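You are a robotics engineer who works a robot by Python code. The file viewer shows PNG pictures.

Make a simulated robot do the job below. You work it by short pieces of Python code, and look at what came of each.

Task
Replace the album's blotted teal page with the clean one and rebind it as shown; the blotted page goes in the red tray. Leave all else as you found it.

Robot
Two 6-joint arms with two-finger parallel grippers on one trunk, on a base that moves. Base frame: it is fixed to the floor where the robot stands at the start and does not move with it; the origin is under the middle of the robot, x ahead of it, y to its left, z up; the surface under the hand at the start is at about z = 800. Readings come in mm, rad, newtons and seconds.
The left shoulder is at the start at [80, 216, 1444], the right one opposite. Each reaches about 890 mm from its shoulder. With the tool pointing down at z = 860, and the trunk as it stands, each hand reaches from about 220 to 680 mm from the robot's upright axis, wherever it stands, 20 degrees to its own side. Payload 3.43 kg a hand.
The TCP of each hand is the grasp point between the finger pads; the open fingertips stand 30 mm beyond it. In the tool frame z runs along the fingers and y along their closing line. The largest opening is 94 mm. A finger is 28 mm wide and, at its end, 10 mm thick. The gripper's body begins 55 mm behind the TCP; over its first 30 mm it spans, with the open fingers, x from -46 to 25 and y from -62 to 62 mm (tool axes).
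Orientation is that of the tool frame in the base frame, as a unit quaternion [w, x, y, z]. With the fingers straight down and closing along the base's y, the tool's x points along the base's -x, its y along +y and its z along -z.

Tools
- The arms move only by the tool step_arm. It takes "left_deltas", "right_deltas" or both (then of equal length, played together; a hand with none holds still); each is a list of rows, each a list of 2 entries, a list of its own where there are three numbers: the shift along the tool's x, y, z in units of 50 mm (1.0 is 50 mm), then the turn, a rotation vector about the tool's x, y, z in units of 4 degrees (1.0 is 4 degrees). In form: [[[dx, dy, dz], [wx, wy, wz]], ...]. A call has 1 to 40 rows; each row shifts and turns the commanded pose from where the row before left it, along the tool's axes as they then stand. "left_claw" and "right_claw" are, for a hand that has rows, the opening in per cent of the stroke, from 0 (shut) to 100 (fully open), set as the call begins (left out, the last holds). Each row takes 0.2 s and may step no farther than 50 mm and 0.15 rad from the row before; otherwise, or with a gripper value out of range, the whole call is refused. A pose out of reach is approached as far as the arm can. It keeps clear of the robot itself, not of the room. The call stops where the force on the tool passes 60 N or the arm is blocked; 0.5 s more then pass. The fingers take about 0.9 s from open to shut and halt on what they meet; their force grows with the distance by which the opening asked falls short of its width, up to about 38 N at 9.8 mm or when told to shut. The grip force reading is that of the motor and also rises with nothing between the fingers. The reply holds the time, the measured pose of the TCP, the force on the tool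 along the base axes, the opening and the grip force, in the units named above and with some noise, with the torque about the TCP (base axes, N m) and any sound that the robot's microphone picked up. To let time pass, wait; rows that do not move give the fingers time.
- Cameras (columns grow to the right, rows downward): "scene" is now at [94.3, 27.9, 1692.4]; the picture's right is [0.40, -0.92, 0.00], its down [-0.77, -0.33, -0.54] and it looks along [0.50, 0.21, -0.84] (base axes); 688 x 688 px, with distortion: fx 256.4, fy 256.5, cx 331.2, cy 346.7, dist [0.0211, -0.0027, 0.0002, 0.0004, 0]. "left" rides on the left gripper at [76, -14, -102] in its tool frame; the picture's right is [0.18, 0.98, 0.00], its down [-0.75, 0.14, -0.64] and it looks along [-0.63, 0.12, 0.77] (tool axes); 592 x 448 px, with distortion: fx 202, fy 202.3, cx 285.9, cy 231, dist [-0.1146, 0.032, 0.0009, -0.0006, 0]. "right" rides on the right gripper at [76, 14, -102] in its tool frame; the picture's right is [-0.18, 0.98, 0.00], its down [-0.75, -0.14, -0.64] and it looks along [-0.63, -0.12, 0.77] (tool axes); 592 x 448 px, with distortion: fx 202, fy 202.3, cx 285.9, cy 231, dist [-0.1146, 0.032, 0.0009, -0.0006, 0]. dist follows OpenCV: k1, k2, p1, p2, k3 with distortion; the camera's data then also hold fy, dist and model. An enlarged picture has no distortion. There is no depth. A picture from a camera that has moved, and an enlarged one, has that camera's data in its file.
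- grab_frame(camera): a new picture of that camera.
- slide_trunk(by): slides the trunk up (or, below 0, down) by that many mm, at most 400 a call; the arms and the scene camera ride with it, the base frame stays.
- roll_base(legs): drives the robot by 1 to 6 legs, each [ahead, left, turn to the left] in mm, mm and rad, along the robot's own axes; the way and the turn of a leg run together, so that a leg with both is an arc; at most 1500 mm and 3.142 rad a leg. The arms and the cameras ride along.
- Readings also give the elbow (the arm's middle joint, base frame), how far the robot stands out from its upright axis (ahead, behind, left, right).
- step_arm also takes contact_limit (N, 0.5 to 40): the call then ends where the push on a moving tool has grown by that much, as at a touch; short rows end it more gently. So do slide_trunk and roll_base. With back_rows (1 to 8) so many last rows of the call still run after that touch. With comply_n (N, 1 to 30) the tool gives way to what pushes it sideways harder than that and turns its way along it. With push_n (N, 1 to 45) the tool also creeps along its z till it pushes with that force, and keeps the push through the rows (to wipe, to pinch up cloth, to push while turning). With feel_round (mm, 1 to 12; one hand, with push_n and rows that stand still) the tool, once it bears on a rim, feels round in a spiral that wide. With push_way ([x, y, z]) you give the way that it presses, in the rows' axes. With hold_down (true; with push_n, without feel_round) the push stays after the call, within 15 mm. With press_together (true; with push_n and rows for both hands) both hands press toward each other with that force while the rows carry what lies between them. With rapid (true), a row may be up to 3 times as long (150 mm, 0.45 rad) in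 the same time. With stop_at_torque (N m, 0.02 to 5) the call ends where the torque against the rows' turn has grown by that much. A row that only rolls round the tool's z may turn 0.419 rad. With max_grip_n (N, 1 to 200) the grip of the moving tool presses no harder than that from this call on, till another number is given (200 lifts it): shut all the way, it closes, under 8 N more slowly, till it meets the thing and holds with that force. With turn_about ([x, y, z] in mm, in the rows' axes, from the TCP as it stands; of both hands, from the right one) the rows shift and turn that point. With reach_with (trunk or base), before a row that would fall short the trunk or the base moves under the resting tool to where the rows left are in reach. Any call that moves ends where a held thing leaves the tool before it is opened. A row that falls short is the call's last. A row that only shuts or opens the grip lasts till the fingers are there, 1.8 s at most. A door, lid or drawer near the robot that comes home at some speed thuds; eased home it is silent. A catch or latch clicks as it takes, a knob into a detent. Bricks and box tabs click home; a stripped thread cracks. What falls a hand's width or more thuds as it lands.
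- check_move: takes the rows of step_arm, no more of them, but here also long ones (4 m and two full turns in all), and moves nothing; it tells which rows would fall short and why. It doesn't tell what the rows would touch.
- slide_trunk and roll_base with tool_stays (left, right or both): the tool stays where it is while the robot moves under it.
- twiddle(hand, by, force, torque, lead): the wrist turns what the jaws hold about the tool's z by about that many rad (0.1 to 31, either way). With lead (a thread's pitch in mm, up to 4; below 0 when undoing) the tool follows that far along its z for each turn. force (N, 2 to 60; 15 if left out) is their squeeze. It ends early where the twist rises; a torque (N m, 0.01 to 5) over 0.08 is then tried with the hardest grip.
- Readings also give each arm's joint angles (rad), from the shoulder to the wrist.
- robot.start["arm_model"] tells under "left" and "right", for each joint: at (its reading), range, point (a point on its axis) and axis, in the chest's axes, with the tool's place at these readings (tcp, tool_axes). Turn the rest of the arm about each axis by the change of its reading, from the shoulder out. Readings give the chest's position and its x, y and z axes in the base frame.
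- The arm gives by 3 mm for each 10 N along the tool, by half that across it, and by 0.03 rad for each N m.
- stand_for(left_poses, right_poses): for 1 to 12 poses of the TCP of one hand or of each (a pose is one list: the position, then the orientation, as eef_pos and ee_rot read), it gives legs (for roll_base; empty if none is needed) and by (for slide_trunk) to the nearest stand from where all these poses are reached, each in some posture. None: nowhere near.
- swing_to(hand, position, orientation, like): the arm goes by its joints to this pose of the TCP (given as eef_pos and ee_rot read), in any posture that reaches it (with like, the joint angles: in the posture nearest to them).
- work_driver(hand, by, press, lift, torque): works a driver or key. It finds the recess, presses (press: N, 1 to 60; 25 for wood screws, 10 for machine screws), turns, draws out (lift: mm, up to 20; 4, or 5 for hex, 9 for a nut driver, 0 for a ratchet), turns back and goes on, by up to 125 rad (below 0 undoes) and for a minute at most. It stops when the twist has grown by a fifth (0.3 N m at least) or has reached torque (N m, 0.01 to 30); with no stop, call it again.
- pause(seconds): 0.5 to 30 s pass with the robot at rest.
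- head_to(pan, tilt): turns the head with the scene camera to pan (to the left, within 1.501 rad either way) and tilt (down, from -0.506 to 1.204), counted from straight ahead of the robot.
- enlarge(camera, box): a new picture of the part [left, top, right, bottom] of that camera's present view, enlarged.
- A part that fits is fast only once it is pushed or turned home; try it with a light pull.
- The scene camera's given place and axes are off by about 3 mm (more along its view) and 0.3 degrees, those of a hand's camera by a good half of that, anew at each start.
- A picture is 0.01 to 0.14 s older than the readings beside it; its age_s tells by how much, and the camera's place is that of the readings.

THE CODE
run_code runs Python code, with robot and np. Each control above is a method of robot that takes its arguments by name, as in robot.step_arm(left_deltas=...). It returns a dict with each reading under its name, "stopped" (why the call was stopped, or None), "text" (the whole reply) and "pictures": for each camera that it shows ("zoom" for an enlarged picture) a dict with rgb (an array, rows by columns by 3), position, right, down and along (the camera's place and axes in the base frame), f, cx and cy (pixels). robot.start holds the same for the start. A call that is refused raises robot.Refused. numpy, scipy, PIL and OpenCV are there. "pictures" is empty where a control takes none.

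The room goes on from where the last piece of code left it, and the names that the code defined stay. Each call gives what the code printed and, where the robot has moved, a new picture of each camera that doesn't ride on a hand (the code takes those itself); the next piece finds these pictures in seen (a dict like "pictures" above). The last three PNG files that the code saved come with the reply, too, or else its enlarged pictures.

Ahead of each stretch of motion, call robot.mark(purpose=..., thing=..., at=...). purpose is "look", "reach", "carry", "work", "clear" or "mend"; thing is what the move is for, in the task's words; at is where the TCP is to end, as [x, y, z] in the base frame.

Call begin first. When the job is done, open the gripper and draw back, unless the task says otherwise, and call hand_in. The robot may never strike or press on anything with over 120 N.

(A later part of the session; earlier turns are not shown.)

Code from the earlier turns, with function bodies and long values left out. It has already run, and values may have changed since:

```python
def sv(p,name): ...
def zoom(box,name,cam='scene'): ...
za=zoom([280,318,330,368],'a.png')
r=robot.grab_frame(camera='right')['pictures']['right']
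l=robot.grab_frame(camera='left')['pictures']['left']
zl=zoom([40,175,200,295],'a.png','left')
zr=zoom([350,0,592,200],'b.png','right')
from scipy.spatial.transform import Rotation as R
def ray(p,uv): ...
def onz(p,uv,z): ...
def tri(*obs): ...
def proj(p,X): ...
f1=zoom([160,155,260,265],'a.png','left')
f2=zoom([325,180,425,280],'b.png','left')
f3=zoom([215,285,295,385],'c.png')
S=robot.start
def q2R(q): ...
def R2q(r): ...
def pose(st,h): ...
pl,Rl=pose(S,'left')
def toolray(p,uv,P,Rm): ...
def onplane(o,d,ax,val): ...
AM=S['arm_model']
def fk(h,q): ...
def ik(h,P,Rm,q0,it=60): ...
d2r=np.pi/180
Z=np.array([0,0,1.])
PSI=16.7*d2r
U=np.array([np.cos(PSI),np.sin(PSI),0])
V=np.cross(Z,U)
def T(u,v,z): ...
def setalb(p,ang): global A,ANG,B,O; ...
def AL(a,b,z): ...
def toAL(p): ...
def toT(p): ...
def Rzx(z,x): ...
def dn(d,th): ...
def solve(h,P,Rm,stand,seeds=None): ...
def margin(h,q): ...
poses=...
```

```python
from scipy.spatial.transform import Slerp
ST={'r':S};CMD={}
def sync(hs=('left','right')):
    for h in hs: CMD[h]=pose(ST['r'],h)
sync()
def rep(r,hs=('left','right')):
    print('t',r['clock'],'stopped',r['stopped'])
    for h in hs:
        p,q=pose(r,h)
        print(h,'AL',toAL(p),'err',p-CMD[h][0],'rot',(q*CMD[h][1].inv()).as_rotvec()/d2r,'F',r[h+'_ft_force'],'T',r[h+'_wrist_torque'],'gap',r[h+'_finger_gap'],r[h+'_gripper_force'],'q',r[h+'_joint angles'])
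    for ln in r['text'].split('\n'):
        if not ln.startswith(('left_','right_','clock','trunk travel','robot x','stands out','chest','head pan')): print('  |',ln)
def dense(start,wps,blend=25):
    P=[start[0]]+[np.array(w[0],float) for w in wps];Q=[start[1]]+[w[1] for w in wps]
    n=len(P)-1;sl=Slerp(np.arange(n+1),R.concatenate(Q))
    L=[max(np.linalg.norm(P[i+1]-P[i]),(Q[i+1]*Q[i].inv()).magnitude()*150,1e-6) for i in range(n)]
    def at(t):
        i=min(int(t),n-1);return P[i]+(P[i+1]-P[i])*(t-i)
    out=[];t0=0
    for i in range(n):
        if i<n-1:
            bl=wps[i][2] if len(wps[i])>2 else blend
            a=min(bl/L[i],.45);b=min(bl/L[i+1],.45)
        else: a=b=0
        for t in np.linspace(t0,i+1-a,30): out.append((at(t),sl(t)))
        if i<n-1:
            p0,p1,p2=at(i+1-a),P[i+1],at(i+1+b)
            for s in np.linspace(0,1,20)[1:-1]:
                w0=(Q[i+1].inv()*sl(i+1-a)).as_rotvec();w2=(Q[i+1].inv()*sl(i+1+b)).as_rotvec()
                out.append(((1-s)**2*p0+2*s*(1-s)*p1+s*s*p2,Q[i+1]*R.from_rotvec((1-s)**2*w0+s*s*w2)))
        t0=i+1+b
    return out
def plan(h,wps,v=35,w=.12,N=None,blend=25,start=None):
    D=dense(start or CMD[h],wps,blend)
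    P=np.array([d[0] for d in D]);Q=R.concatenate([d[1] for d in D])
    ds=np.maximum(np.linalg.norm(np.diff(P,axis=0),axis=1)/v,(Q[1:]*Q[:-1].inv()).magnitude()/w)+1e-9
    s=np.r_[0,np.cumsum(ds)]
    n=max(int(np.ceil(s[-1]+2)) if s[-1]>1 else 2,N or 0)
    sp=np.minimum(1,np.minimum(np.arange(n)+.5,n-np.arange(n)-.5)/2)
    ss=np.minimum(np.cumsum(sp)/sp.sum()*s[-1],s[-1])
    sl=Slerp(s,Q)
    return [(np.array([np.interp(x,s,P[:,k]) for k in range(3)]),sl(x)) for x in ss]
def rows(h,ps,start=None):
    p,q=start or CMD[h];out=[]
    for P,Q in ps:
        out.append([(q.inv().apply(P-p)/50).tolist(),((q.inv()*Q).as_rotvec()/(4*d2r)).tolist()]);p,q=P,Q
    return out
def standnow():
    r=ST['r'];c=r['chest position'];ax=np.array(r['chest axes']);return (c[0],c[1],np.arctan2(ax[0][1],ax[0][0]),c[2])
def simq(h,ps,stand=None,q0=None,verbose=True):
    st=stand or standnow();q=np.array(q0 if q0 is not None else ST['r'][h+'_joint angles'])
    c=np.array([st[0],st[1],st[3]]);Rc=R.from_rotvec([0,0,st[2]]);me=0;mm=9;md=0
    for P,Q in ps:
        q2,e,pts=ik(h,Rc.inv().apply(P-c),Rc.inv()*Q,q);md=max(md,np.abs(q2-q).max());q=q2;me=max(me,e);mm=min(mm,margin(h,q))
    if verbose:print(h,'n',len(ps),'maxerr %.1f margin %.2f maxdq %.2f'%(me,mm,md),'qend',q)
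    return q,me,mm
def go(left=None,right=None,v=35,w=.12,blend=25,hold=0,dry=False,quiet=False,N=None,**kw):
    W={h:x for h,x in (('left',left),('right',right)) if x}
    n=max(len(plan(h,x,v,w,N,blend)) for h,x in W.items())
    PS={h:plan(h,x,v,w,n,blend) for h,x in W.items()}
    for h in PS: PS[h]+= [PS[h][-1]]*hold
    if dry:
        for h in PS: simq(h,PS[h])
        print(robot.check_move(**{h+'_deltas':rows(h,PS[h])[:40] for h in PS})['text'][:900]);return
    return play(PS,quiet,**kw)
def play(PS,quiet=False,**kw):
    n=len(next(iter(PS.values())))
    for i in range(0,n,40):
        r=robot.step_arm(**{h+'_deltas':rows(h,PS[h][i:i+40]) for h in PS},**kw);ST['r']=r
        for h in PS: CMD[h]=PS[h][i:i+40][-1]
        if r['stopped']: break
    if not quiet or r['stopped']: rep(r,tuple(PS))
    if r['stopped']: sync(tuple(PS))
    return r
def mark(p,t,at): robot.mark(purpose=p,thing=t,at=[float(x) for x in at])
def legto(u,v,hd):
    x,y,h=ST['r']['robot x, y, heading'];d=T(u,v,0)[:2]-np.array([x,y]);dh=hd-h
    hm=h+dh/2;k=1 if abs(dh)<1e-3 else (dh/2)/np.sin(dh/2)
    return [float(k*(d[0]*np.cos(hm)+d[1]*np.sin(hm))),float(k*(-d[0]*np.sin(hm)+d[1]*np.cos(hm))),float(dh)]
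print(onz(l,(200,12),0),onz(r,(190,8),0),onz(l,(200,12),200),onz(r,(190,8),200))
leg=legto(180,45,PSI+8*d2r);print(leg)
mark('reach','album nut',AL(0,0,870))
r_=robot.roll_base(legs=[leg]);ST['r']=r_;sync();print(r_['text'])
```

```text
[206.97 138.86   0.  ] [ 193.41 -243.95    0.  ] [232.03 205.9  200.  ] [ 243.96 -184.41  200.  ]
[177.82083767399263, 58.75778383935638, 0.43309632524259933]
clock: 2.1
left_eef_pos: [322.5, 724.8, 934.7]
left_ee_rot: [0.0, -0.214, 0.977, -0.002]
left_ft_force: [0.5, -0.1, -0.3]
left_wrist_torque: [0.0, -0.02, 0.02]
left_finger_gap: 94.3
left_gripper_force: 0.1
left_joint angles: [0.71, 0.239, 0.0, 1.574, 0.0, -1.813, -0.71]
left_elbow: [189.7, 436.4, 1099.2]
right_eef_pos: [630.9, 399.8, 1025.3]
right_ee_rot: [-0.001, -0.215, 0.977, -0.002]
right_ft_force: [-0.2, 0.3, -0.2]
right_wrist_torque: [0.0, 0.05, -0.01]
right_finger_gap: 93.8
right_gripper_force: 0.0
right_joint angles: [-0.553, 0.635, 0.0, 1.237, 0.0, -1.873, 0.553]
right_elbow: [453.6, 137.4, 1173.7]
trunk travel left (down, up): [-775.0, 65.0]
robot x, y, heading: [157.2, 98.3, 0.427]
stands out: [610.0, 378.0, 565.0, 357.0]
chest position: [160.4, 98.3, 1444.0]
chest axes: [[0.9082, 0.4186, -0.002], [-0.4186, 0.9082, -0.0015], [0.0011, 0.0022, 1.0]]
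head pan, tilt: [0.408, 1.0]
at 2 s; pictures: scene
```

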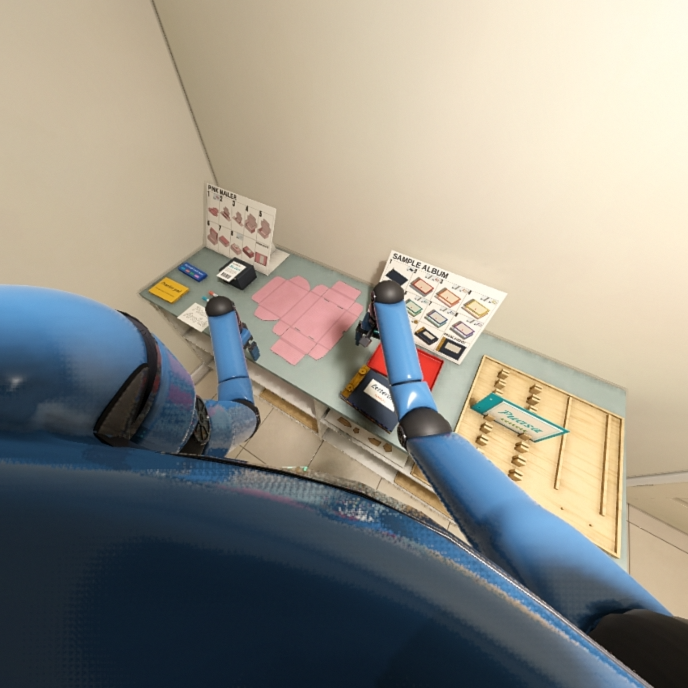

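```python
pg1=zoom([462,365,582,485],'a.png')
r1=robot.grab_frame(camera='right')['pictures']['right'];sv(r1,'b.png')
pg2=zoom([465,385,525,445],'c.png')
print(proj(r1,[AL(0,0,850),AL(80,0,850),AL(-34,-196,834),AL(114,-196,834)]))
```

```text
[[305.93  47.52]
 [298.55 124.93]
 [108.26 -20.14]
 [160.77 141.53]]
at 2 s; pictures: a.png, b.png, c.png
```

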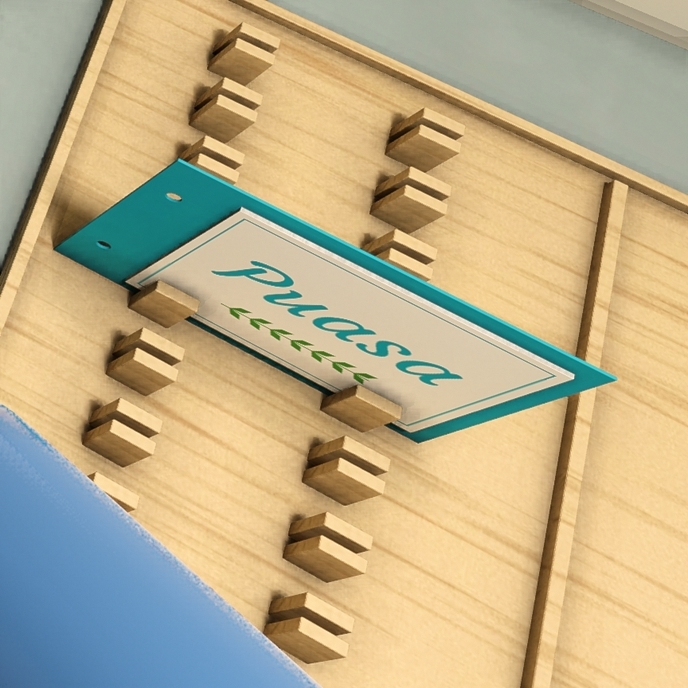

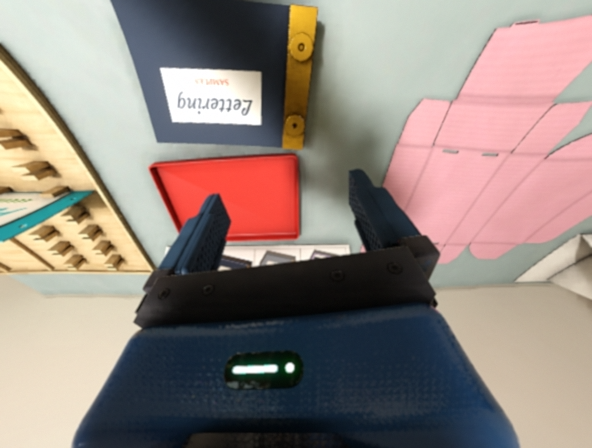

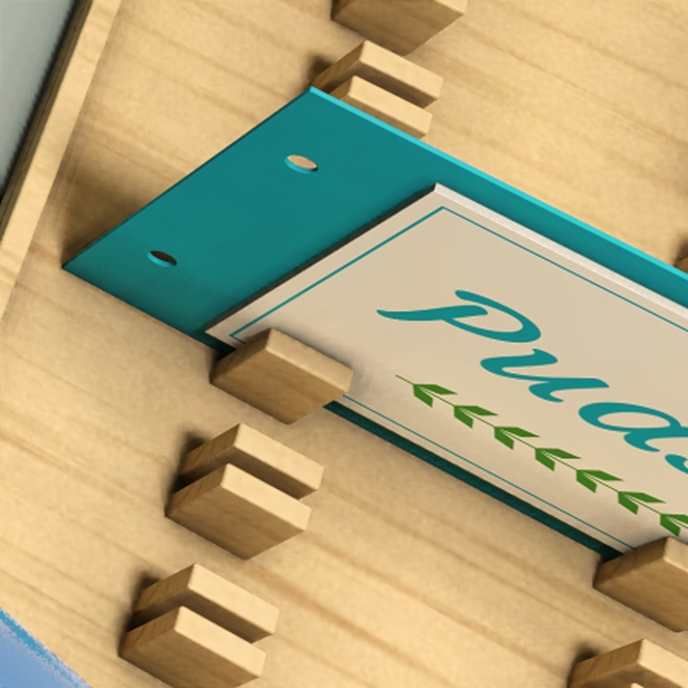

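```python
r1a=zoom([230,0,370,160],'a.png','right')
s1=zoom([335,355,405,425],'b.png')
r1b=zoom([100,0,320,250],'c.png','right')
print(proj(r1a,[AL(0,0,850.6),AL(80,0,850.6)]),proj(s1,[AL(0,0,850.6),AL(80,0,850.6)]))
print(r1a['position'],s1['position'])
```

```text
[[310.47 139.85]
 [288.88 359.87]] [[140.84 309.3 ]
 [266.02 152.72]]
[ 556.5  381.7 1128. ] [ 233.2  162.8 1692.1]
at 2 s; pictures: a.png, b.png, c.png
```

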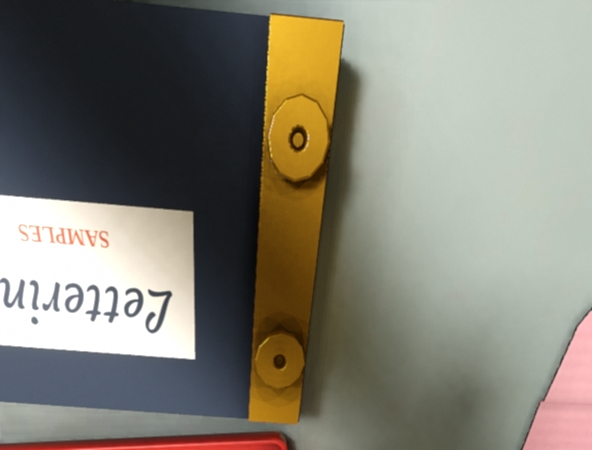

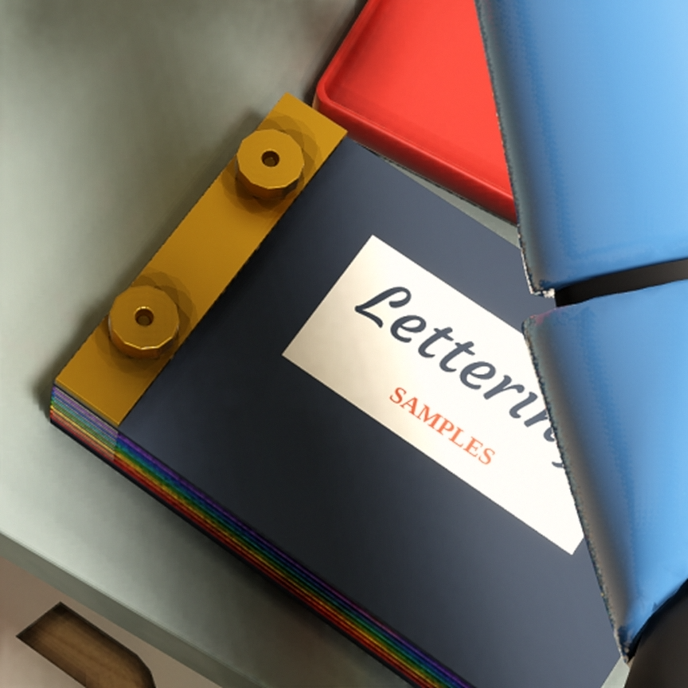

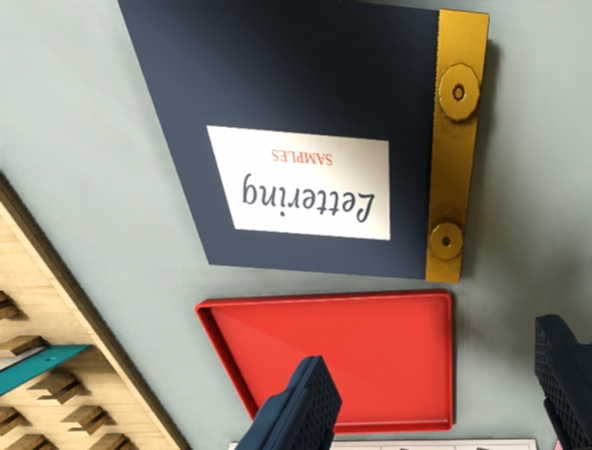

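```python
g1=zoom([185,180,255,250],'a.png','right')
g2=zoom([330,155,400,225],'b.png','right')
pr1,Rr1=pose(ST['r'],'right')
for p,h,st in [(r1,'right',ST['r']),(r,'right',S),(l,'left',S)]:
    P,Q=pose(st,h);print(Q.inv().apply(p['position']-P),Q.inv().apply(p['along'])*100,Q.inv().apply(p['right'])*100)
```

```text
[  75.41   14.45 -102.54] [-63.19 -11.82  76.59] [-18.48  98.28  -0.08]
[  76.4    14.2  -102.35] [-63.32 -11.87  76.48] [-18.48  98.28  -0.05]
[  76.3  -13.6 -103.7] [-63.14  11.78  76.65] [18.33 98.31 -0.01]
at 2 s; pictures: a.png, b.png
```

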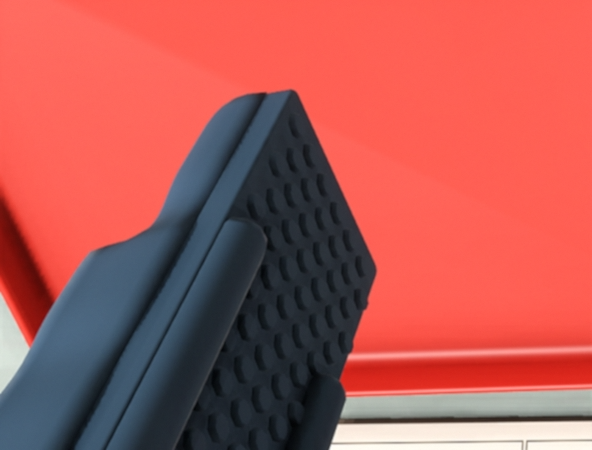

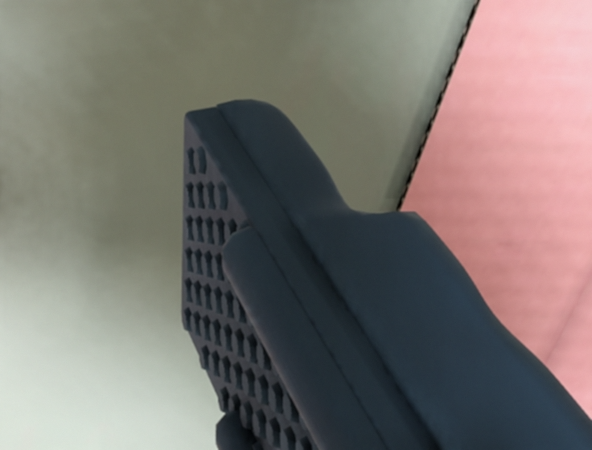

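```python
from scipy.optimize import least_squares
CAM0={'right':(np.array([76.,14,-102]),None),'left':(np.array([76.,-14,-102]),None)}
def camR(h):
    s=1 if h=='right' else -1
    rt=np.array([-s*.1840,.9829,0]);al=np.array([-.6320,-s*.1183,.7660]);al/=np.linalg.norm(al);rt/=np.linalg.norm(rt)
    return np.c_[rt,np.cross(al,rt),al]
def tproj(h,p,X,dt=(0,0,0),dr=(0,0,0)):
    M=R.from_rotvec(dr).as_matrix()@camR(h);x=(np.atleast_2d(X)-CAM0[h][0]-dt)@M
    return np.c_[p['f']*x[:,0]/x[:,2]+p['cx'],p['f']*x[:,1]/x[:,2]+p['cy']]
obs={'right':[(g1,(293,90),1,-1),(g1,(378,270),-1,-1),(g2,(185,112),1,1),(g2,(182,322),-1,1)],
     'left':[(f1,(363.5,66),1,-1),(f1,(365,196),-1,-1),(f2,(183,60),1,1),(f2,(129,181),-1,1)]}
gap={'right':93.8,'left':94.3}
for h in obs:
    def res(x): return np.concatenate([(tproj(h,p,[sx*x[3],sy*gap[h]/2,30],x[:3])[0]-uv)/p['f']*150 for p,uv,sx,sy in obs[h]])
    s=least_squares(res,[0,0,0,13]);print(h,s.x,s.fun)
for i in range(4):
    x=robot.grab_frame(camera='right');print(x.get('right_eef_pos'),x.get('right_ee_rot'),x['pictures']['right']['position'],x['pictures']['right']['along']*100)
print(x['text'])
```

```text
right [-0.12  0.86  2.12 13.61] [ 0.09 -0.19 -0.1   0.22  0.04  0.13 -0.05 -0.15]
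left [ 0.44 -1.36 -2.26 13.5 ] [-0.04  0.31 -0.04  0.13  0.09 -0.32 -0.01 -0.16]
None None [ 556.5  381.7 1128. ] [ 62.23  15.47 -76.73]
None None [ 556.5  381.7 1128. ] [ 62.23  15.47 -76.73]
None None [ 556.5  381.7 1128. ] [ 62.23  15.47 -76.73]
None None [ 556.5  381.7 1128. ] [ 62.23  15.47 -76.73]
taken
at 2 s; pictures: none, as the robot has not moved
```

```python
DT={'right':np.array([-.12,.86,2.12]),'left':np.array([.44,-1.36,-2.26])}
def toolR(p,h): return R.from_matrix(np.c_[p['right'],p['down'],p['along']]@camR(h).T)
def fix(p,h):
    if p.get('fixed'): return p
    p=dict(p);p['position']=p['position']+toolR(p,h).apply(DT[h]);p['fixed']=True;return p
def hz(h,box,name=None):
    z=robot.enlarge(camera=h,box=[int(b) for b in box])['pictures']['zoom']
    if name: sv(z,name)
    return fix(z,h) if h!='scene' else z
def hf(h,name=None):
    z=robot.grab_frame(camera=h)['pictures'][h]
    if name: sv(z,name)
    return fix(z,h) if h!='scene' else z
def look(h,X,half,name=None):
    p=hf(h);c=proj(p,X)[0];W,H=p['rgb'].shape[1],p['rgb'].shape[0]
    hx=half;hy=half*H/W
    x0=np.clip(c[0]-hx,0,W-2*hx);y0=np.clip(c[1]-hy,0,H-2*hy)
    return hz(h,[x0,y0,x0+2*hx,y0+2*hy],name)
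zrF,zlF,r1aF,r1bF=fix(zr,'right'),fix(zl,'left'),fix(r1a,'right'),fix(r1b,'right')
print('near nut',tri((zrF,(492,158)),(r1aF,(298.5,138.5))),onz(za,(124,384),850),onz(s1,(144,316),850))
print('far nut',tri((zrF,(426,316)),(r1aF,(279.5,361.5))),onz(za,(210,161),850),onz(s1,(270,158),850))
for n,a,b in [('bar nl',(533,59),(344,21)),('bar nr',(459,89),(271,15)),('bar fl',(411,352),(298,422)),('bar fr',(365,365),(249,420)),('lab',(347,246),(193,211)),('lab',(322,342),(195,359))]:
    print(n,tri((zrF,a),(r1aF,b)))
print('cover fr',tri((zlF,(252,376)),(r1bF,(209,264))),'cover nr',tri((zlF,(15,140)),(zrF,(78,240))))
print('lab r',tri((zrF,(135,322)),(zlF,(198,255)),(r1bF,(207,126))),tri((zrF,(136,400)),(zlF,(279,343)),(r1bF,(235,229))))
print([onz(r1aF,uv,849) for uv in [(268,140),(329,138),(299,95),(298,182)]])
print([onz(r1aF,uv,845) for uv in [(289,139),(308,139),(293,139),(303,139)]])
```

```text
near nut (array([528.74, 392.06, 852.55]), [0.72, 0.72]) [528.62 395.95 850.  ] [527.83 393.56 850.  ]
far nut (array([607.43, 406.43, 853.08]), [0.54, 0.54]) [608.13 410.28 850.  ] [607.08 407.96 850.  ]
bar nl (array([493.29, 399.72, 838.91]), [0.53, 0.53])
bar nr (array([498.32, 372.67, 837.83]), [0.61, 0.61])
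bar fl (array([637.5 , 426.  , 840.01]), [0.02, 0.02])
bar fr (array([642.37, 399.01, 840.32]), [0.76, 0.76])
lab (array([561.46, 353.2 , 836.26]), [0.39, 0.39])
lab (array([620.34, 364.11, 837.32]), [0.44, 0.44])
cover fr (array([674.88, 219.88, 836.88]), [1.74, 1.74]) cover nr (array([528.28, 192.48, 836.88]), [0.72, 0.72])
lab r (array([582.7 , 234.14, 837.06]), [0.38, 1.68, 1.81]) (array([641.61, 244.94, 837.41]), [0.79, 1.41, 1.72])
[array([532.51, 380.19, 849.  ]), array([525.95, 403.86, 849.  ]), array([517.58, 388.61, 849.  ]), array([541.58, 395.66, 849.  ])]
[array([529.79, 388.41, 845.  ]), array([527.89, 395.94, 845.  ]), array([529.39, 389.99, 845.  ]), array([528.39, 393.96, 845.  ])]
at 2 s; pictures: none, as the robot has not moved
```

```python
setalb((528.6,392.3),10.35*d2r)
sn=standnow();print(sn)
poses={
'L nut':('left',AL(0,0,872),Rzx(-Z,-A)),
'L nutfar':('left',AL(80,0,910),Rzx(-Z,-A)),
'L pinch camL':('left',AL(-34,-70,842),Rzx(A,B)),
'R hold':('right',AL(30,-140,862),Rzx(dn(B,50),-A)),
'R scoop near':('right',AL(20,-226,840),Rzx(dn(B,20),-A)),
'R scoop 8':('right',AL(20,-200,860),Rzx(dn(B,8),-A)),
'R spacer':('right',AL(40,0,852),Rzx(-Z,-A)),
'R tray near':('right',T(815,-20,850),Rzx(dn(V,40),-U)),
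'R tray near15':('right',T(815,-10,890),Rzx(dn(V,15),-U)),
}
for zc in (1444,1384,1364):
    print('--',zc)
    for n,(h,P,Rm) in poses.items():
        print(n,[(q[[0,1,3,4,5,6]].round(2).tolist(),round(float(margin(h,q)),2)) for q in solve(h,P,Rm,sn[:3]+(zc,),[[0,.4,0,1.3,0,-1.7,0],[0,.4,0,1.3,1.2,-1.5,0],[0,-.4,0,1.7,-1.5,-.7,0]])])
print(toAL(CMD['left'][0]),toAL(CMD['right'][0]))
```

```text
(160.4, 98.3, np.float64(0.4318909508760138), 1444.0)
-- 1444
L nut [([-0.27, 0.1, 1.56, 0.0, -1.66, 0.01], 0.35)]
L nutfar [([-0.26, 0.33, 1.37, 0.0, -1.69, 0.01], 0.31)]
L pinch camL [([-0.71, -0.21, 1.05, -2.5, -0.84, 1.11], 0.36)]
R hold [([-0.17, -0.02, 1.51, 0.67, -1.24, 0.28], 0.76)]
R scoop near [([0.27, -0.01, 1.13, 1.25, -1.44, -0.43], 0.57)]
R scoop 8 [([0.22, 0.04, 0.99, 1.47, -1.47, -0.53], 0.53)]
R spacer [([-0.65, 0.55, 0.83, 0.0, -1.38, 0.9], 0.63)]
R tray near []
R tray near15 []
-- 1384
L nut [([-0.27, 0.11, 1.73, 0.0, -1.84, 0.01], 0.17)]
L nutfar [([-0.26, 0.34, 1.53, 0.0, -1.87, 0.01], 0.13)]
L pinch camL [([-0.71, -0.35, 1.4, -2.35, -0.68, 0.91], 0.51)]
R hold [([-0.17, -0.03, 1.72, 0.64, -1.39, 0.4], 0.61)]
R scoop near [([0.27, -0.09, 1.43, 1.23, -1.51, -0.23], 0.5)]
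R scoop 8 [([0.22, -0.07, 1.33, 1.45, -1.5, -0.3], 0.51)]
R spacer [([-0.65, 0.5, 1.1, 0.0, -1.6, 0.9], 0.4)]
R tray near [([0.18, 0.57, 0.74, 0.88, -1.44, -0.23], 0.57)]
R tray near15 []
-- 1364
L nut [([-0.27, 0.12, 1.79, 0.0, -1.9, 0.01], 0.1)]
L nutfar [([-0.26, 0.36, 1.57, 0.0, -1.93, 0.01], 0.08)]
L pinch camL [([-0.71, -0.38, 1.5, -2.29, -0.63, 0.83], 0.57)]
R hold [([-0.17, -0.03, 1.78, 0.63, -1.44, 0.44], 0.56)]
R scoop near [([0.27, -0.11, 1.51, 1.22, -1.53, -0.17], 0.47)]
R scoop 8 [([0.22, -0.09, 1.42, 1.44, -1.51, -0.23], 0.5)]
R spacer [([-0.65, 0.5, 1.17, 0.0, -1.67, 0.9], 0.34)]
R tray near [([0.18, 0.54, 0.86, 0.88, -1.49, -0.16], 0.51)]
R tray near15 [([0.24, 0.64, 0.55, 1.29, -1.57, -0.39], 0.44)]
[-143.01  364.12  934.7 ] [ 101.98  -11.   1025.3 ]
at 2 s; pictures: none, as the robot has not moved
```

```python
mark('reach','album nut',AL(0,0,905))
x=robot.slide_trunk(by=-74);ST['r']=x;sync();rep(x)
Rhold=Rzx(dn(B,50),-A);RD=Rzx(-Z,-A)
Lw=[(AL(-110,250,920),CMD['left'][1],60),(AL(0,0,925),RD,30),(AL(0,0,905),RD)]
Rw=[(AL(50,-160,915),Rhold,40),(AL(40,-162,870),Rhold)]
go(left=Lw,right=Rw,dry=True)
```

```text
t 3.6 stopped None
left AL [-143.18  362.62  860.9 ] err [0. 0. 0.] rot [0. 0. 0.] F [0.2, 0.0, -0.1] T [0.02, -0.01, 0.0] gap 94.3 0.0 q [0.71, 0.237, 0.0, 1.576, 0.0, -1.813, -0.71]
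right AL [100.83 -13.43 954.3 ] err [0. 0. 0.] rot [0. 0. 0.] F [-0.3, 1.0, 0.7] T [0.01, -0.01, 0.01] gap 93.8 0.0 q [-0.553, 0.635, 0.0, 1.237, 0.0, -1.873, 0.553]
left n 14 maxerr 18.8 margin 0.00 maxdq 0.10 qend [-0.26  0.15  0.    1.84  0.   -1.98  0.01]
right n 14 maxerr 0.0 margin 0.14 maxdq 0.10 qend [-0.1  -0.02  0.    1.76  0.65 -1.49  0.39]
left hand would fall short: row 5, 6 (row 5: joint 5 at its end (1 is at the shoulder); short by 12.0 mm and 0.0 rad; the last pose is in reach with the trunk moved by 100.0 mm; with reach_with the robot looks for a place from which the rows are in reach)
at 4 s; pictures: scene
```

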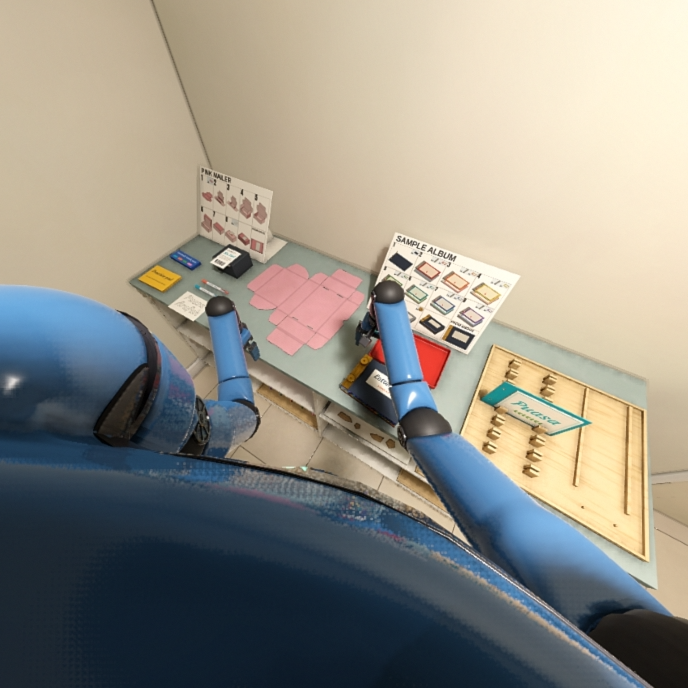

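```python
Lw=[(AL(-60,230,885),CMD['left'][1],80),(AL(0,0,898),RD)]
Rw=[(AL(50,-160,915),Rhold,40),(AL(40,-162,870),Rhold)]
go(left=Lw,right=Rw,dry=True)
mark('reach','album nut',AL(0,0,898))
x=go(left=Lw,right=Rw,left_claw=50,right_claw=0)
n1=look('left',AL(20,0,845),90,'a.png')
n2=look('right',AL(40,-150,836),90,'b.png')
n3=hz('scene',[325,335,425,435],'c.png')
print(proj(n1,[AL(0,0,852),AL(80,0,852)]))
```

```text
left n 14 maxerr 0.0 margin 0.05 maxdq 0.09 qend [-0.26  0.14  0.    1.82  0.   -1.96  0.01]
right n 14 maxerr 0.0 margin 0.14 maxdq 0.10 qend [-0.1  -0.02  0.    1.76  0.65 -1.49  0.39]
every row is in reach
t 7.3 stopped None
left AL [ -1.22   0.02 899.  ] err [-1.2 -0.2  1. ] rot [-0.11 -0.01 -0.14] F [-0.1, 1.1, -0.6] T [-0.02, -0.04, -0.01] gap 46.6 0.0 q [-0.253, 0.138, 0.0, 1.831, 0.003, -1.967, 0.002]
right AL [  38.99 -161.64  868.6 ] err [-1.05  0.18 -1.4 ] rot [-0.2   0.2   0.11] F [1.0, 0.2, 1.5] T [0.03, -0.01, 0.0] gap 0.1 30.0 q [-0.108, -0.019, 0.0, 1.766, 0.648, -1.489, 0.389]
  | left joints allow a turn about the tool's z of: [2.967, -2.967]
  | right joints allow a turn about the tool's z of: [2.618, -3.316]
[[312.1  181.86]
 [268.91 390.74]]
at 7 s; pictures: scene, a.png, b.png, c.png
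```

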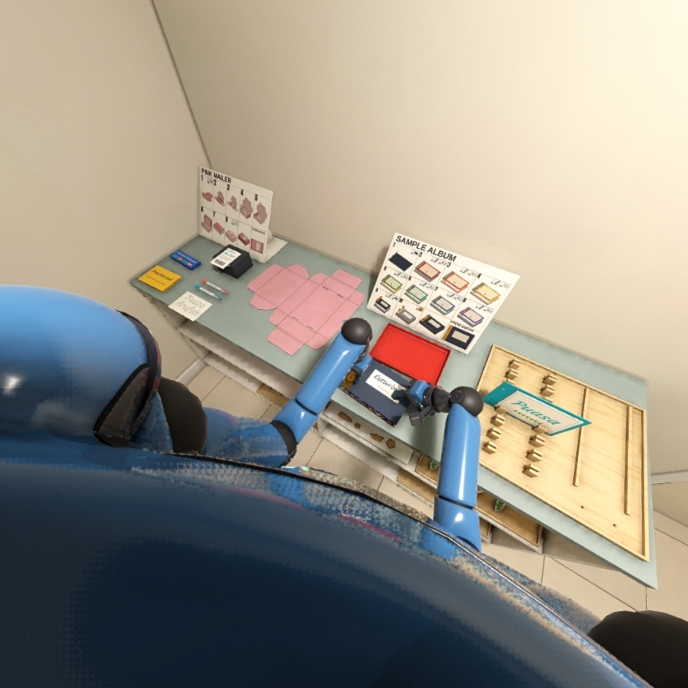

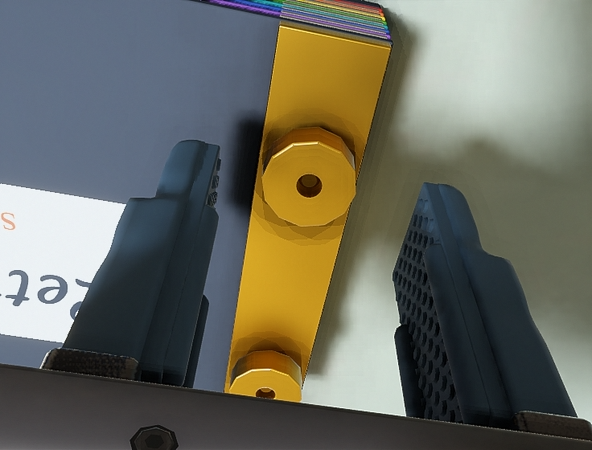

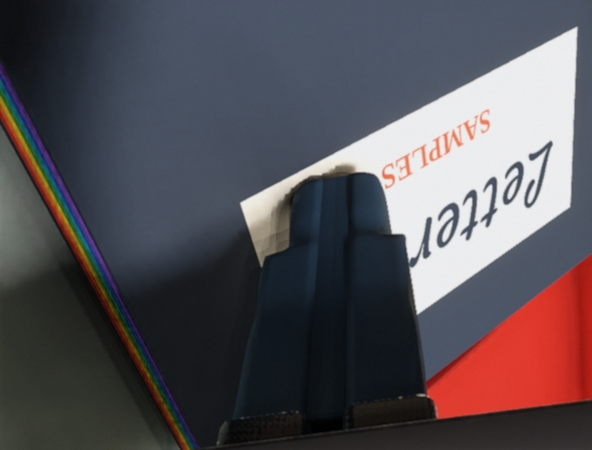

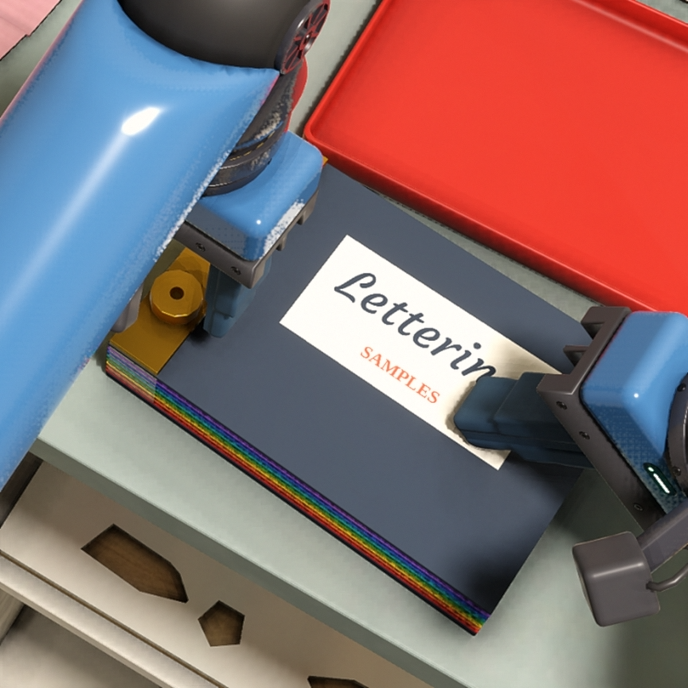

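```python
n1b=look('left',AL(-10,0,845),45,'a.png')
print('near',toAL(onz(n1,(309.5,185),852)),'far',toAL(onz(n1,(265,394),852)))
for n,a,b,c in [('near',(309.5,185),(298.5,138.5),(492,158)),('far',(265,394),(279.5,361.5),(426,316)),('bar nl',(391,47),(344,21),(533,59)),('bar nr',(279,27),(271,15),(459,89))]:
    X,e=tri((n1,a),(r1aF,b),(zrF,c));print(n,toAL(X),e)
print(toAL(tri((n1,(309.5,185)),(n3,(177,293)))[0]))
P,Q=pose(ST['r'],'left');print(Q.inv().apply(n1['position']-P))
```

```text
near [  1.03  -0.51 852.  ] far [ 81.86  -1.11 852.  ]
near [  0.2   -0.48 852.96] [0.33, 0.6, 0.89]
far [ 79.9   -0.79 853.69] [0.5, 0.6, 0.7]
bar nl [-33.34  13.66 838.98] [0.15, 0.49, 0.58]
bar nr [-33.06 -14.18 838.4 ] [0.55, 0.41, 0.91]
[ -6.52  -2.04 865.67]
[  75.31  -14.9  -105.12]
at 7 s; pictures: a.png
```

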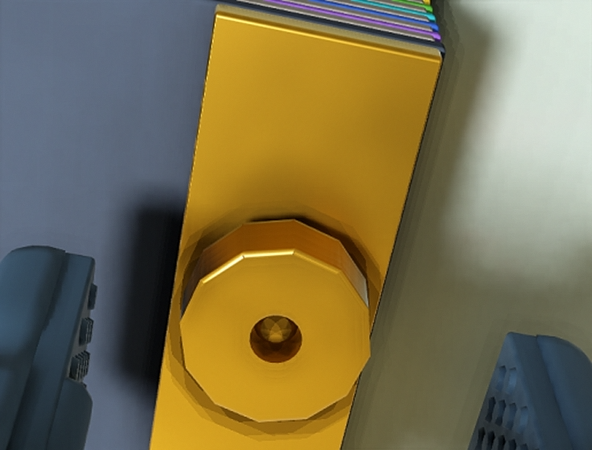

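```python
mark('reach','album nut',AL(0.5,-0.5,872.5))
x=go(left=[(AL(1.3,-0.5,872),RD)],right=[(AL(40,-162,866.5),Rhold)],v=15,left_claw=40)
mark('work','album',AL(40,-162,863))
way=CMD['right'][1].inv().apply(-Z)
x=robot.step_arm(right_deltas=[[[0,0,0],[0,0,0]]]*3,push_n=8,push_way=way.tolist(),hold_down=True);ST['r']=x;rep(x)
n2=look('left',AL(0,0,845),50,'a.png')
```

```text
t 8.4 stopped None
left AL [  1.2   -1.24 874.1 ] err [ 0.03 -0.74  2.1 ] rot [-0.11 -0.01 -0.14] F [-0.2, -0.3, -0.5] T [0.0, -0.01, 0.0] gap 37.7 0.0 q [-0.257, 0.127, 0.0, 1.754, 0.003, -1.883, 0.005]
right AL [  39.24 -160.87  867.  ] err [-0.95  0.98  0.5 ] rot [-0.09  0.18  0.22] F [-0.8, -1.5, 4.6] T [0.04, 0.06, 0.07] gap 0.1 29.4 q [-0.106, -0.016, 0.0, 1.759, 0.649, -1.487, 0.384]
  | left joints allow a turn about the tool's z of: [2.967, -2.967]
  | right joints allow a turn about the tool's z of: [2.618, -3.316]
t 9.2 stopped None
left AL [  1.1   -1.22 874.2 ] err [-0.07 -0.74  2.2 ] rot [-0.11 -0.01 -0.14] F [0.0, -0.4, 0.2] T [-0.02, 0.02, -0.01] gap 37.7 0.1 q [-0.257, 0.127, 0.0, 1.758, 0.003, -1.883, 0.005]
right AL [  39.55 -160.82  866.6 ] err [-0.65  1.08  0.1 ] rot [-0.08  0.03  0.29] F [0.2, -0.3, 7.1] T [0.07, -0.01, 0.06] gap 0.1 30.0 q [-0.105, -0.016, 0.0, 1.758, 0.651, -1.485, 0.38]
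  | right joints allow a turn about the tool's z of: [2.618, -3.316]
at 9 s; pictures: scene, a.png
```

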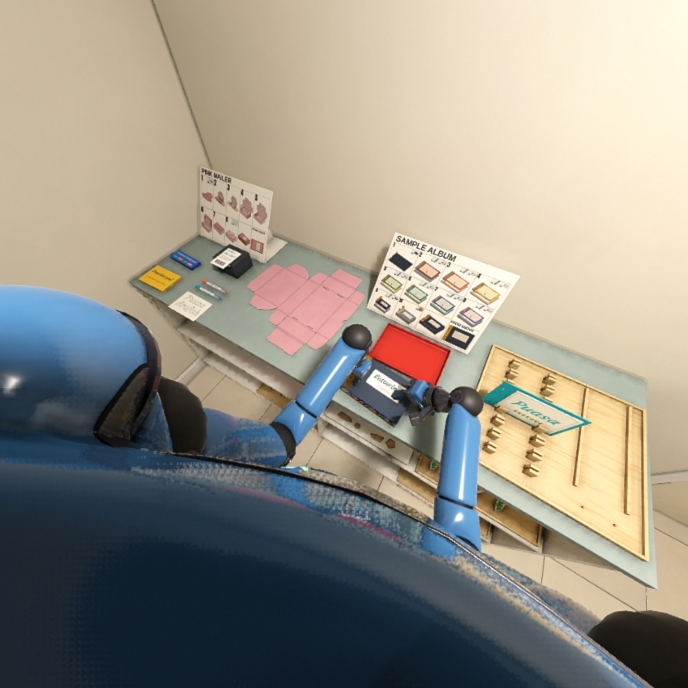

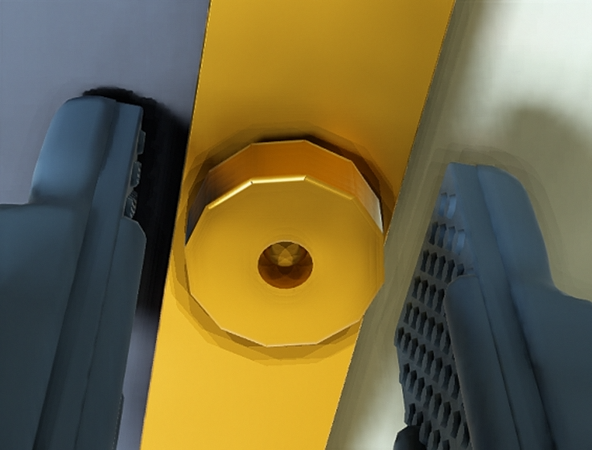

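```python
def fitcirc(p,uvs,rad=None,z=None):
    def res(x):
        zz=x[2] if z is None else z; rr=rad if z is None else x[2]
        return [np.linalg.norm(onz(p,uv,zz)[:2]-x[:2])-rr for uv in uvs]
    c=onz(p,np.mean(uvs,0),z or 850)
    s=least_squares(res,[c[0],c[1],850 if z is None else 10]);return s.x,np.abs(s.fun).max()
uvs=[(251,179),(305,177),(353,196),(381,231),(385,274),(362,316),(319,343),(263,347),(214,325),(186,285),(186,241),(208,202)]
for z in (851,852,853):
    x,e=fitcirc(n2,uvs,z=z);print(z,toAL([x[0],x[1],z]),x[2],e)
uvb=[(242,251),(293,250),(339,270),(366,306),(370,349),(351,390),(309,418),(256,421),(209,398),(183,359),(182,313),(202,274)]
for z in (851,852,853):
    x,e=fitcirc(n1b,uvb,z=z);print(z,toAL([x[0],x[1],z]),x[2],e)
print([toAL(tri((n2,a),(n1b,b))[0]) for a,b in zip(uvs[:4],uvb[:4])])
P,Q=pose(ST['r'],'left');print(Q.inv().apply(n2['position']-P))
x,e=fitcirc(n2,[(258,264),(313,265),(286,240),(285,289)],z=852);print('hole',x[2]*2)
print('bottom vertex',[toAL(onz(n2,(305,140),z)) for z in (839,840,841)],toAL(onz(n2,(305,177),852)))
```

```text
851 [  1.71  -1.26 851.  ] 12.82792975763184 0.19011707085445018
852 [  1.1   -1.38 852.  ] 12.726816470127437 0.18861851557730347
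853 [  0.49  -1.5  853.  ] 12.625703182623857 0.1871199602881095
851 [  1.81  -0.57 851.  ] 12.695184672528397 0.2770187686233516
852 [  1.29  -0.66 852.  ] 12.612299452886777 0.2752101488909364
853 [  0.78  -0.75 853.  ] 12.529414233246225 0.27340152918994676
[array([ -7.93,  -6.95, 847.83]), array([ -8.38,  -0.31, 845.8 ]), array([ -6.14,   6.38, 844.33]), array([ -1.51,  11.19, 843.71])]
[  76.39  -15.82 -103.62]
hole 7.016086096474251
bottom vertex [array([ -9.95,  -0.71, 839.  ]), array([-10.43,  -0.83, 840.  ]), array([-10.9 ,  -0.94, 841.  ])] [-11.44  -1.26 852.  ]
at 9 s; pictures: none, as the robot has not moved
```

```python
mark('work','album nut',AL(1.1,-1.2,876))
x=robot.twiddle(hand='left',by=-12.6,force=20,torque=1.0,lead=-1.0);ST['r']=x;rep(x)
n4=look('left',AL(0,0,845),60,'a.png')
n5=hz('scene',[325,335,425,435],'b.png')
```

```text
t 21.1 stopped the twist at the wrist rose to the torque asked for
left AL [  1.25  -2.06 872.  ] err [ 0.23 -1.54  0.  ] rot [-0.94  0.15  9.93] F [0.1, -0.9, 0.1] T [-0.02, 0.01, 0.02] gap 43.6 0.0 q [-0.253, 0.127, 0.0, 1.758, 0.017, -1.887, 0.182]
right AL [  39.17 -161.77  866.7 ] err [-0.85  0.08  0.2 ] rot [ 0.41 -0.14  0.2 ] F [-0.3, 0.4, 7.7] T [0.1, 0.02, 0.05] gap 0.1 29.2 q [-0.101, -0.017, 0.0, 1.754, 0.658, -1.477, 0.372]
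  | fingers rolled: -0.244
  | strokes: 2
  | stopped: the twist at the wrist rose to the torque asked for
at 21 s; pictures: scene, a.png, b.png
```

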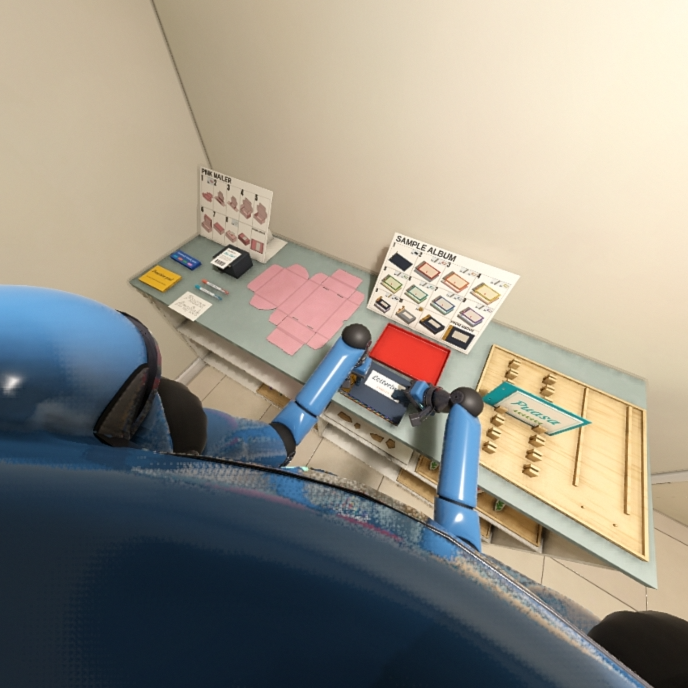

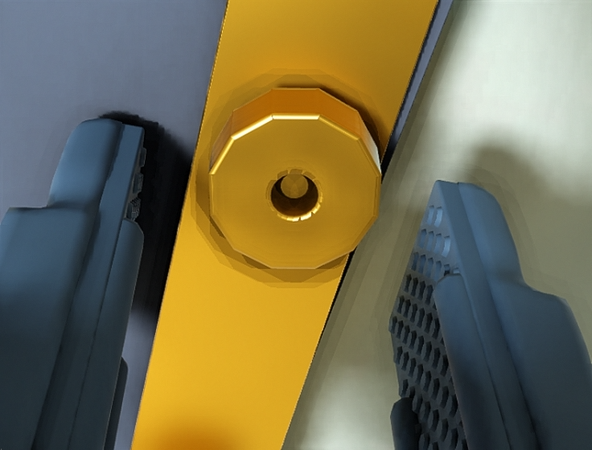

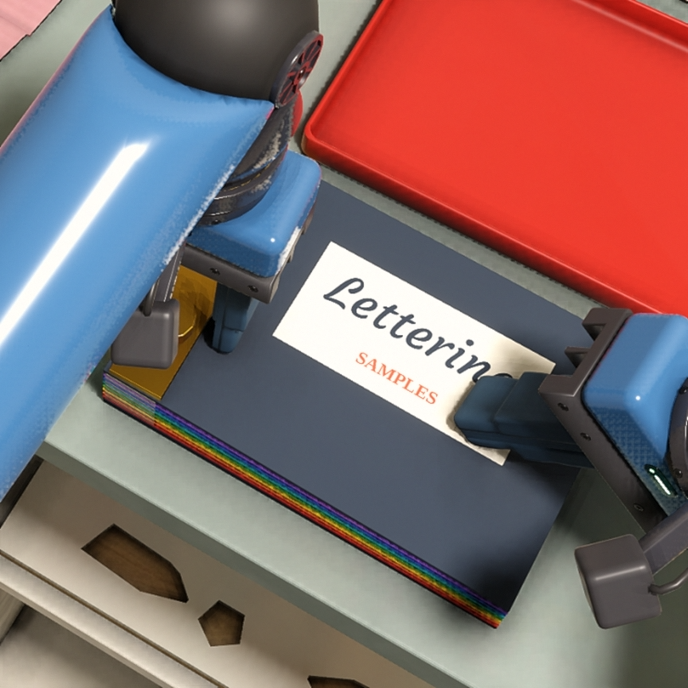

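```python
print(x['text'])
for nm,p,pts in [('before',n3,[(346,236),(280,323),(503,469),(487,613)]),('after',n5,[(332,242),(273,335),(503,464),(504,611)])]:
    X=np.array([toAL(onz(p,uv,836)) for uv in pts]);print(nm,X, np.degrees(np.arctan2((X[2]-X[1])[0],-(X[2]-X[1])[1])))
uv4=[(274,116),(319,116),(358,139),(381,175),(378,217),(353,251),(311,269),(266,268),(229,245),(210,209),(210,171),(232,137)]
c,e=fitcirc(n4,uv4,z=852);print(toAL([c[0],c[1],852]),c[2],e)
def vang(p,uvs,c):
    a=[np.degrees(np.arctan2(*(onz(p,uv,852)[:2]-c[:2])[::-1])) for uv in uvs];return np.degrees(np.angle(np.mean(np.exp(1j*np.radians(a)*12))))/12
c0,_=fitcirc(n2,uvs,z=852);print('vertex angle',vang(n2,uvs,c0),vang(n4,uv4,c))
e1,e2=onz(n4,(228,0),839),onz(n4,(133,449),839);print('bar edge',toAL(e1),toAL(e2),np.degrees(np.arctan2((e2-e1)[1],(e2-e1)[0])))
n6=look('left',AL(0,0,845),130,'a.png')
n7=look('right',AL(40,0,845),70,'b.png')
```

```text
clock: 21.1
left_eef_pos: [530.2, 390.5, 872.0]
left_ee_rot: [-0.002, -0.176, 0.984, -0.008]
left_ft_force: [0.1, -0.9, 0.1]
left_mean force: [-0.9, -0.12, 0.2]
left_wrist_torque: [-0.02, 0.01, 0.02]
left_finger_gap: 43.6
left_gripper_force: 0.0
left_joint angles: [-0.253, 0.127, 0.0, 1.758, 0.017, -1.887, 0.182]
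left_elbow: [222.7, 339.8, 1016.1]
right_eef_pos: [596.2, 240.2, 866.7]
right_ee_rot: [-0.03, -0.087, 0.935, 0.344]
right_ft_force: [-0.3, 0.4, 7.7]
right_mean force: [-0.01, -0.04, 8.46]
right_still pressing with: 8
right_wrist_torque: [0.1, 0.02, 0.05]
right_finger_gap: 0.1
right_gripper_force: 29.2
right_joint angles: [-0.101, -0.017, 0.0, 1.754, 0.658, -1.477, 0.372]
right_elbow: [344.0, -54.7, 1006.1]
trunk travel left (down, up): [-701.0, 139.0]
robot x, y, heading: [156.9, 97.9, 0.427]
stands out: [510.0, 377.0, 382.0, 357.0]
chest position: [156.2, 94.8, 1369.9]
chest axes: [[0.9086, 0.4178, 0.0006], [-0.4178, 0.9086, -0.0001], [-0.0006, -0.0002, 1.0]]
head pan, tilt: [0.408, 1.0]
fingers rolled: -0.244
strokes: 2
stopped: the twist at the wrist rose to the torque asked for
before [[  82.87  -43.81  836.  ]
 [  23.26  -44.11  836.  ]
 [  24.86 -166.14  836.  ]
 [ -37.39 -193.71  836.  ]] 0.7519781914405435
after [[  75.44  -40.16  836.  ]
 [  15.54  -45.    836.  ]
 [  26.59 -165.05  836.  ]
 [ -32.46 -199.32  836.  ]] 5.256237871465617
[ -8.89  -4.01 852.  ] 12.646568344685209 0.17796582560165852
vertex angle 9.591936354931072 14.321144941569552
bar edge [-27.59 -21.32 839.  ] [ 59.62 -11.07 839.  ] 17.049450600749335
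at 21 s; pictures: a.png, b.png
```

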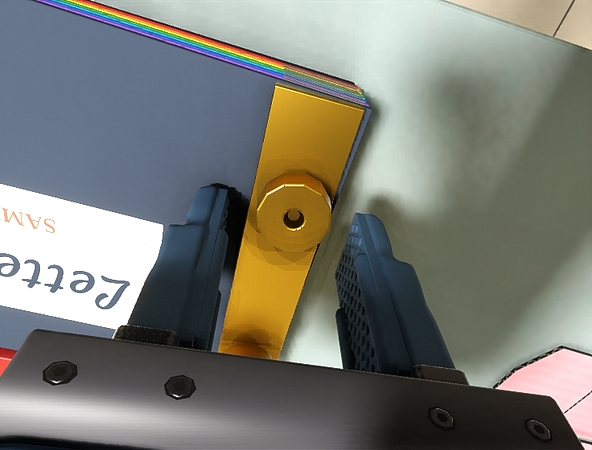

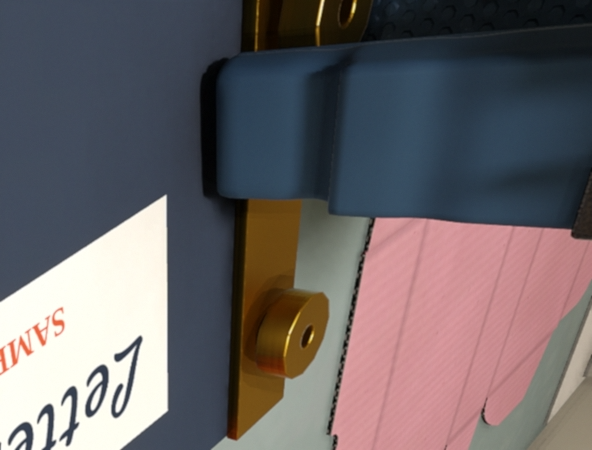

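```python
c1=hz('scene',[384,243,412,271],'a.png')
c2=hz('scene',[392,296,424,328],'b.png')
c3=hz('scene',[366,228,526,388],'c.png')
e1,e2=onz(n2,(211,0),839),onz(n2,(141,449),839);print('bar edge before',np.degrees(np.arctan2((e2-e1)[1],(e2-e1)[0])))
```

```text
bar edge before 10.068065285977571
at 21 s; pictures: a.png, b.png, c.png
```

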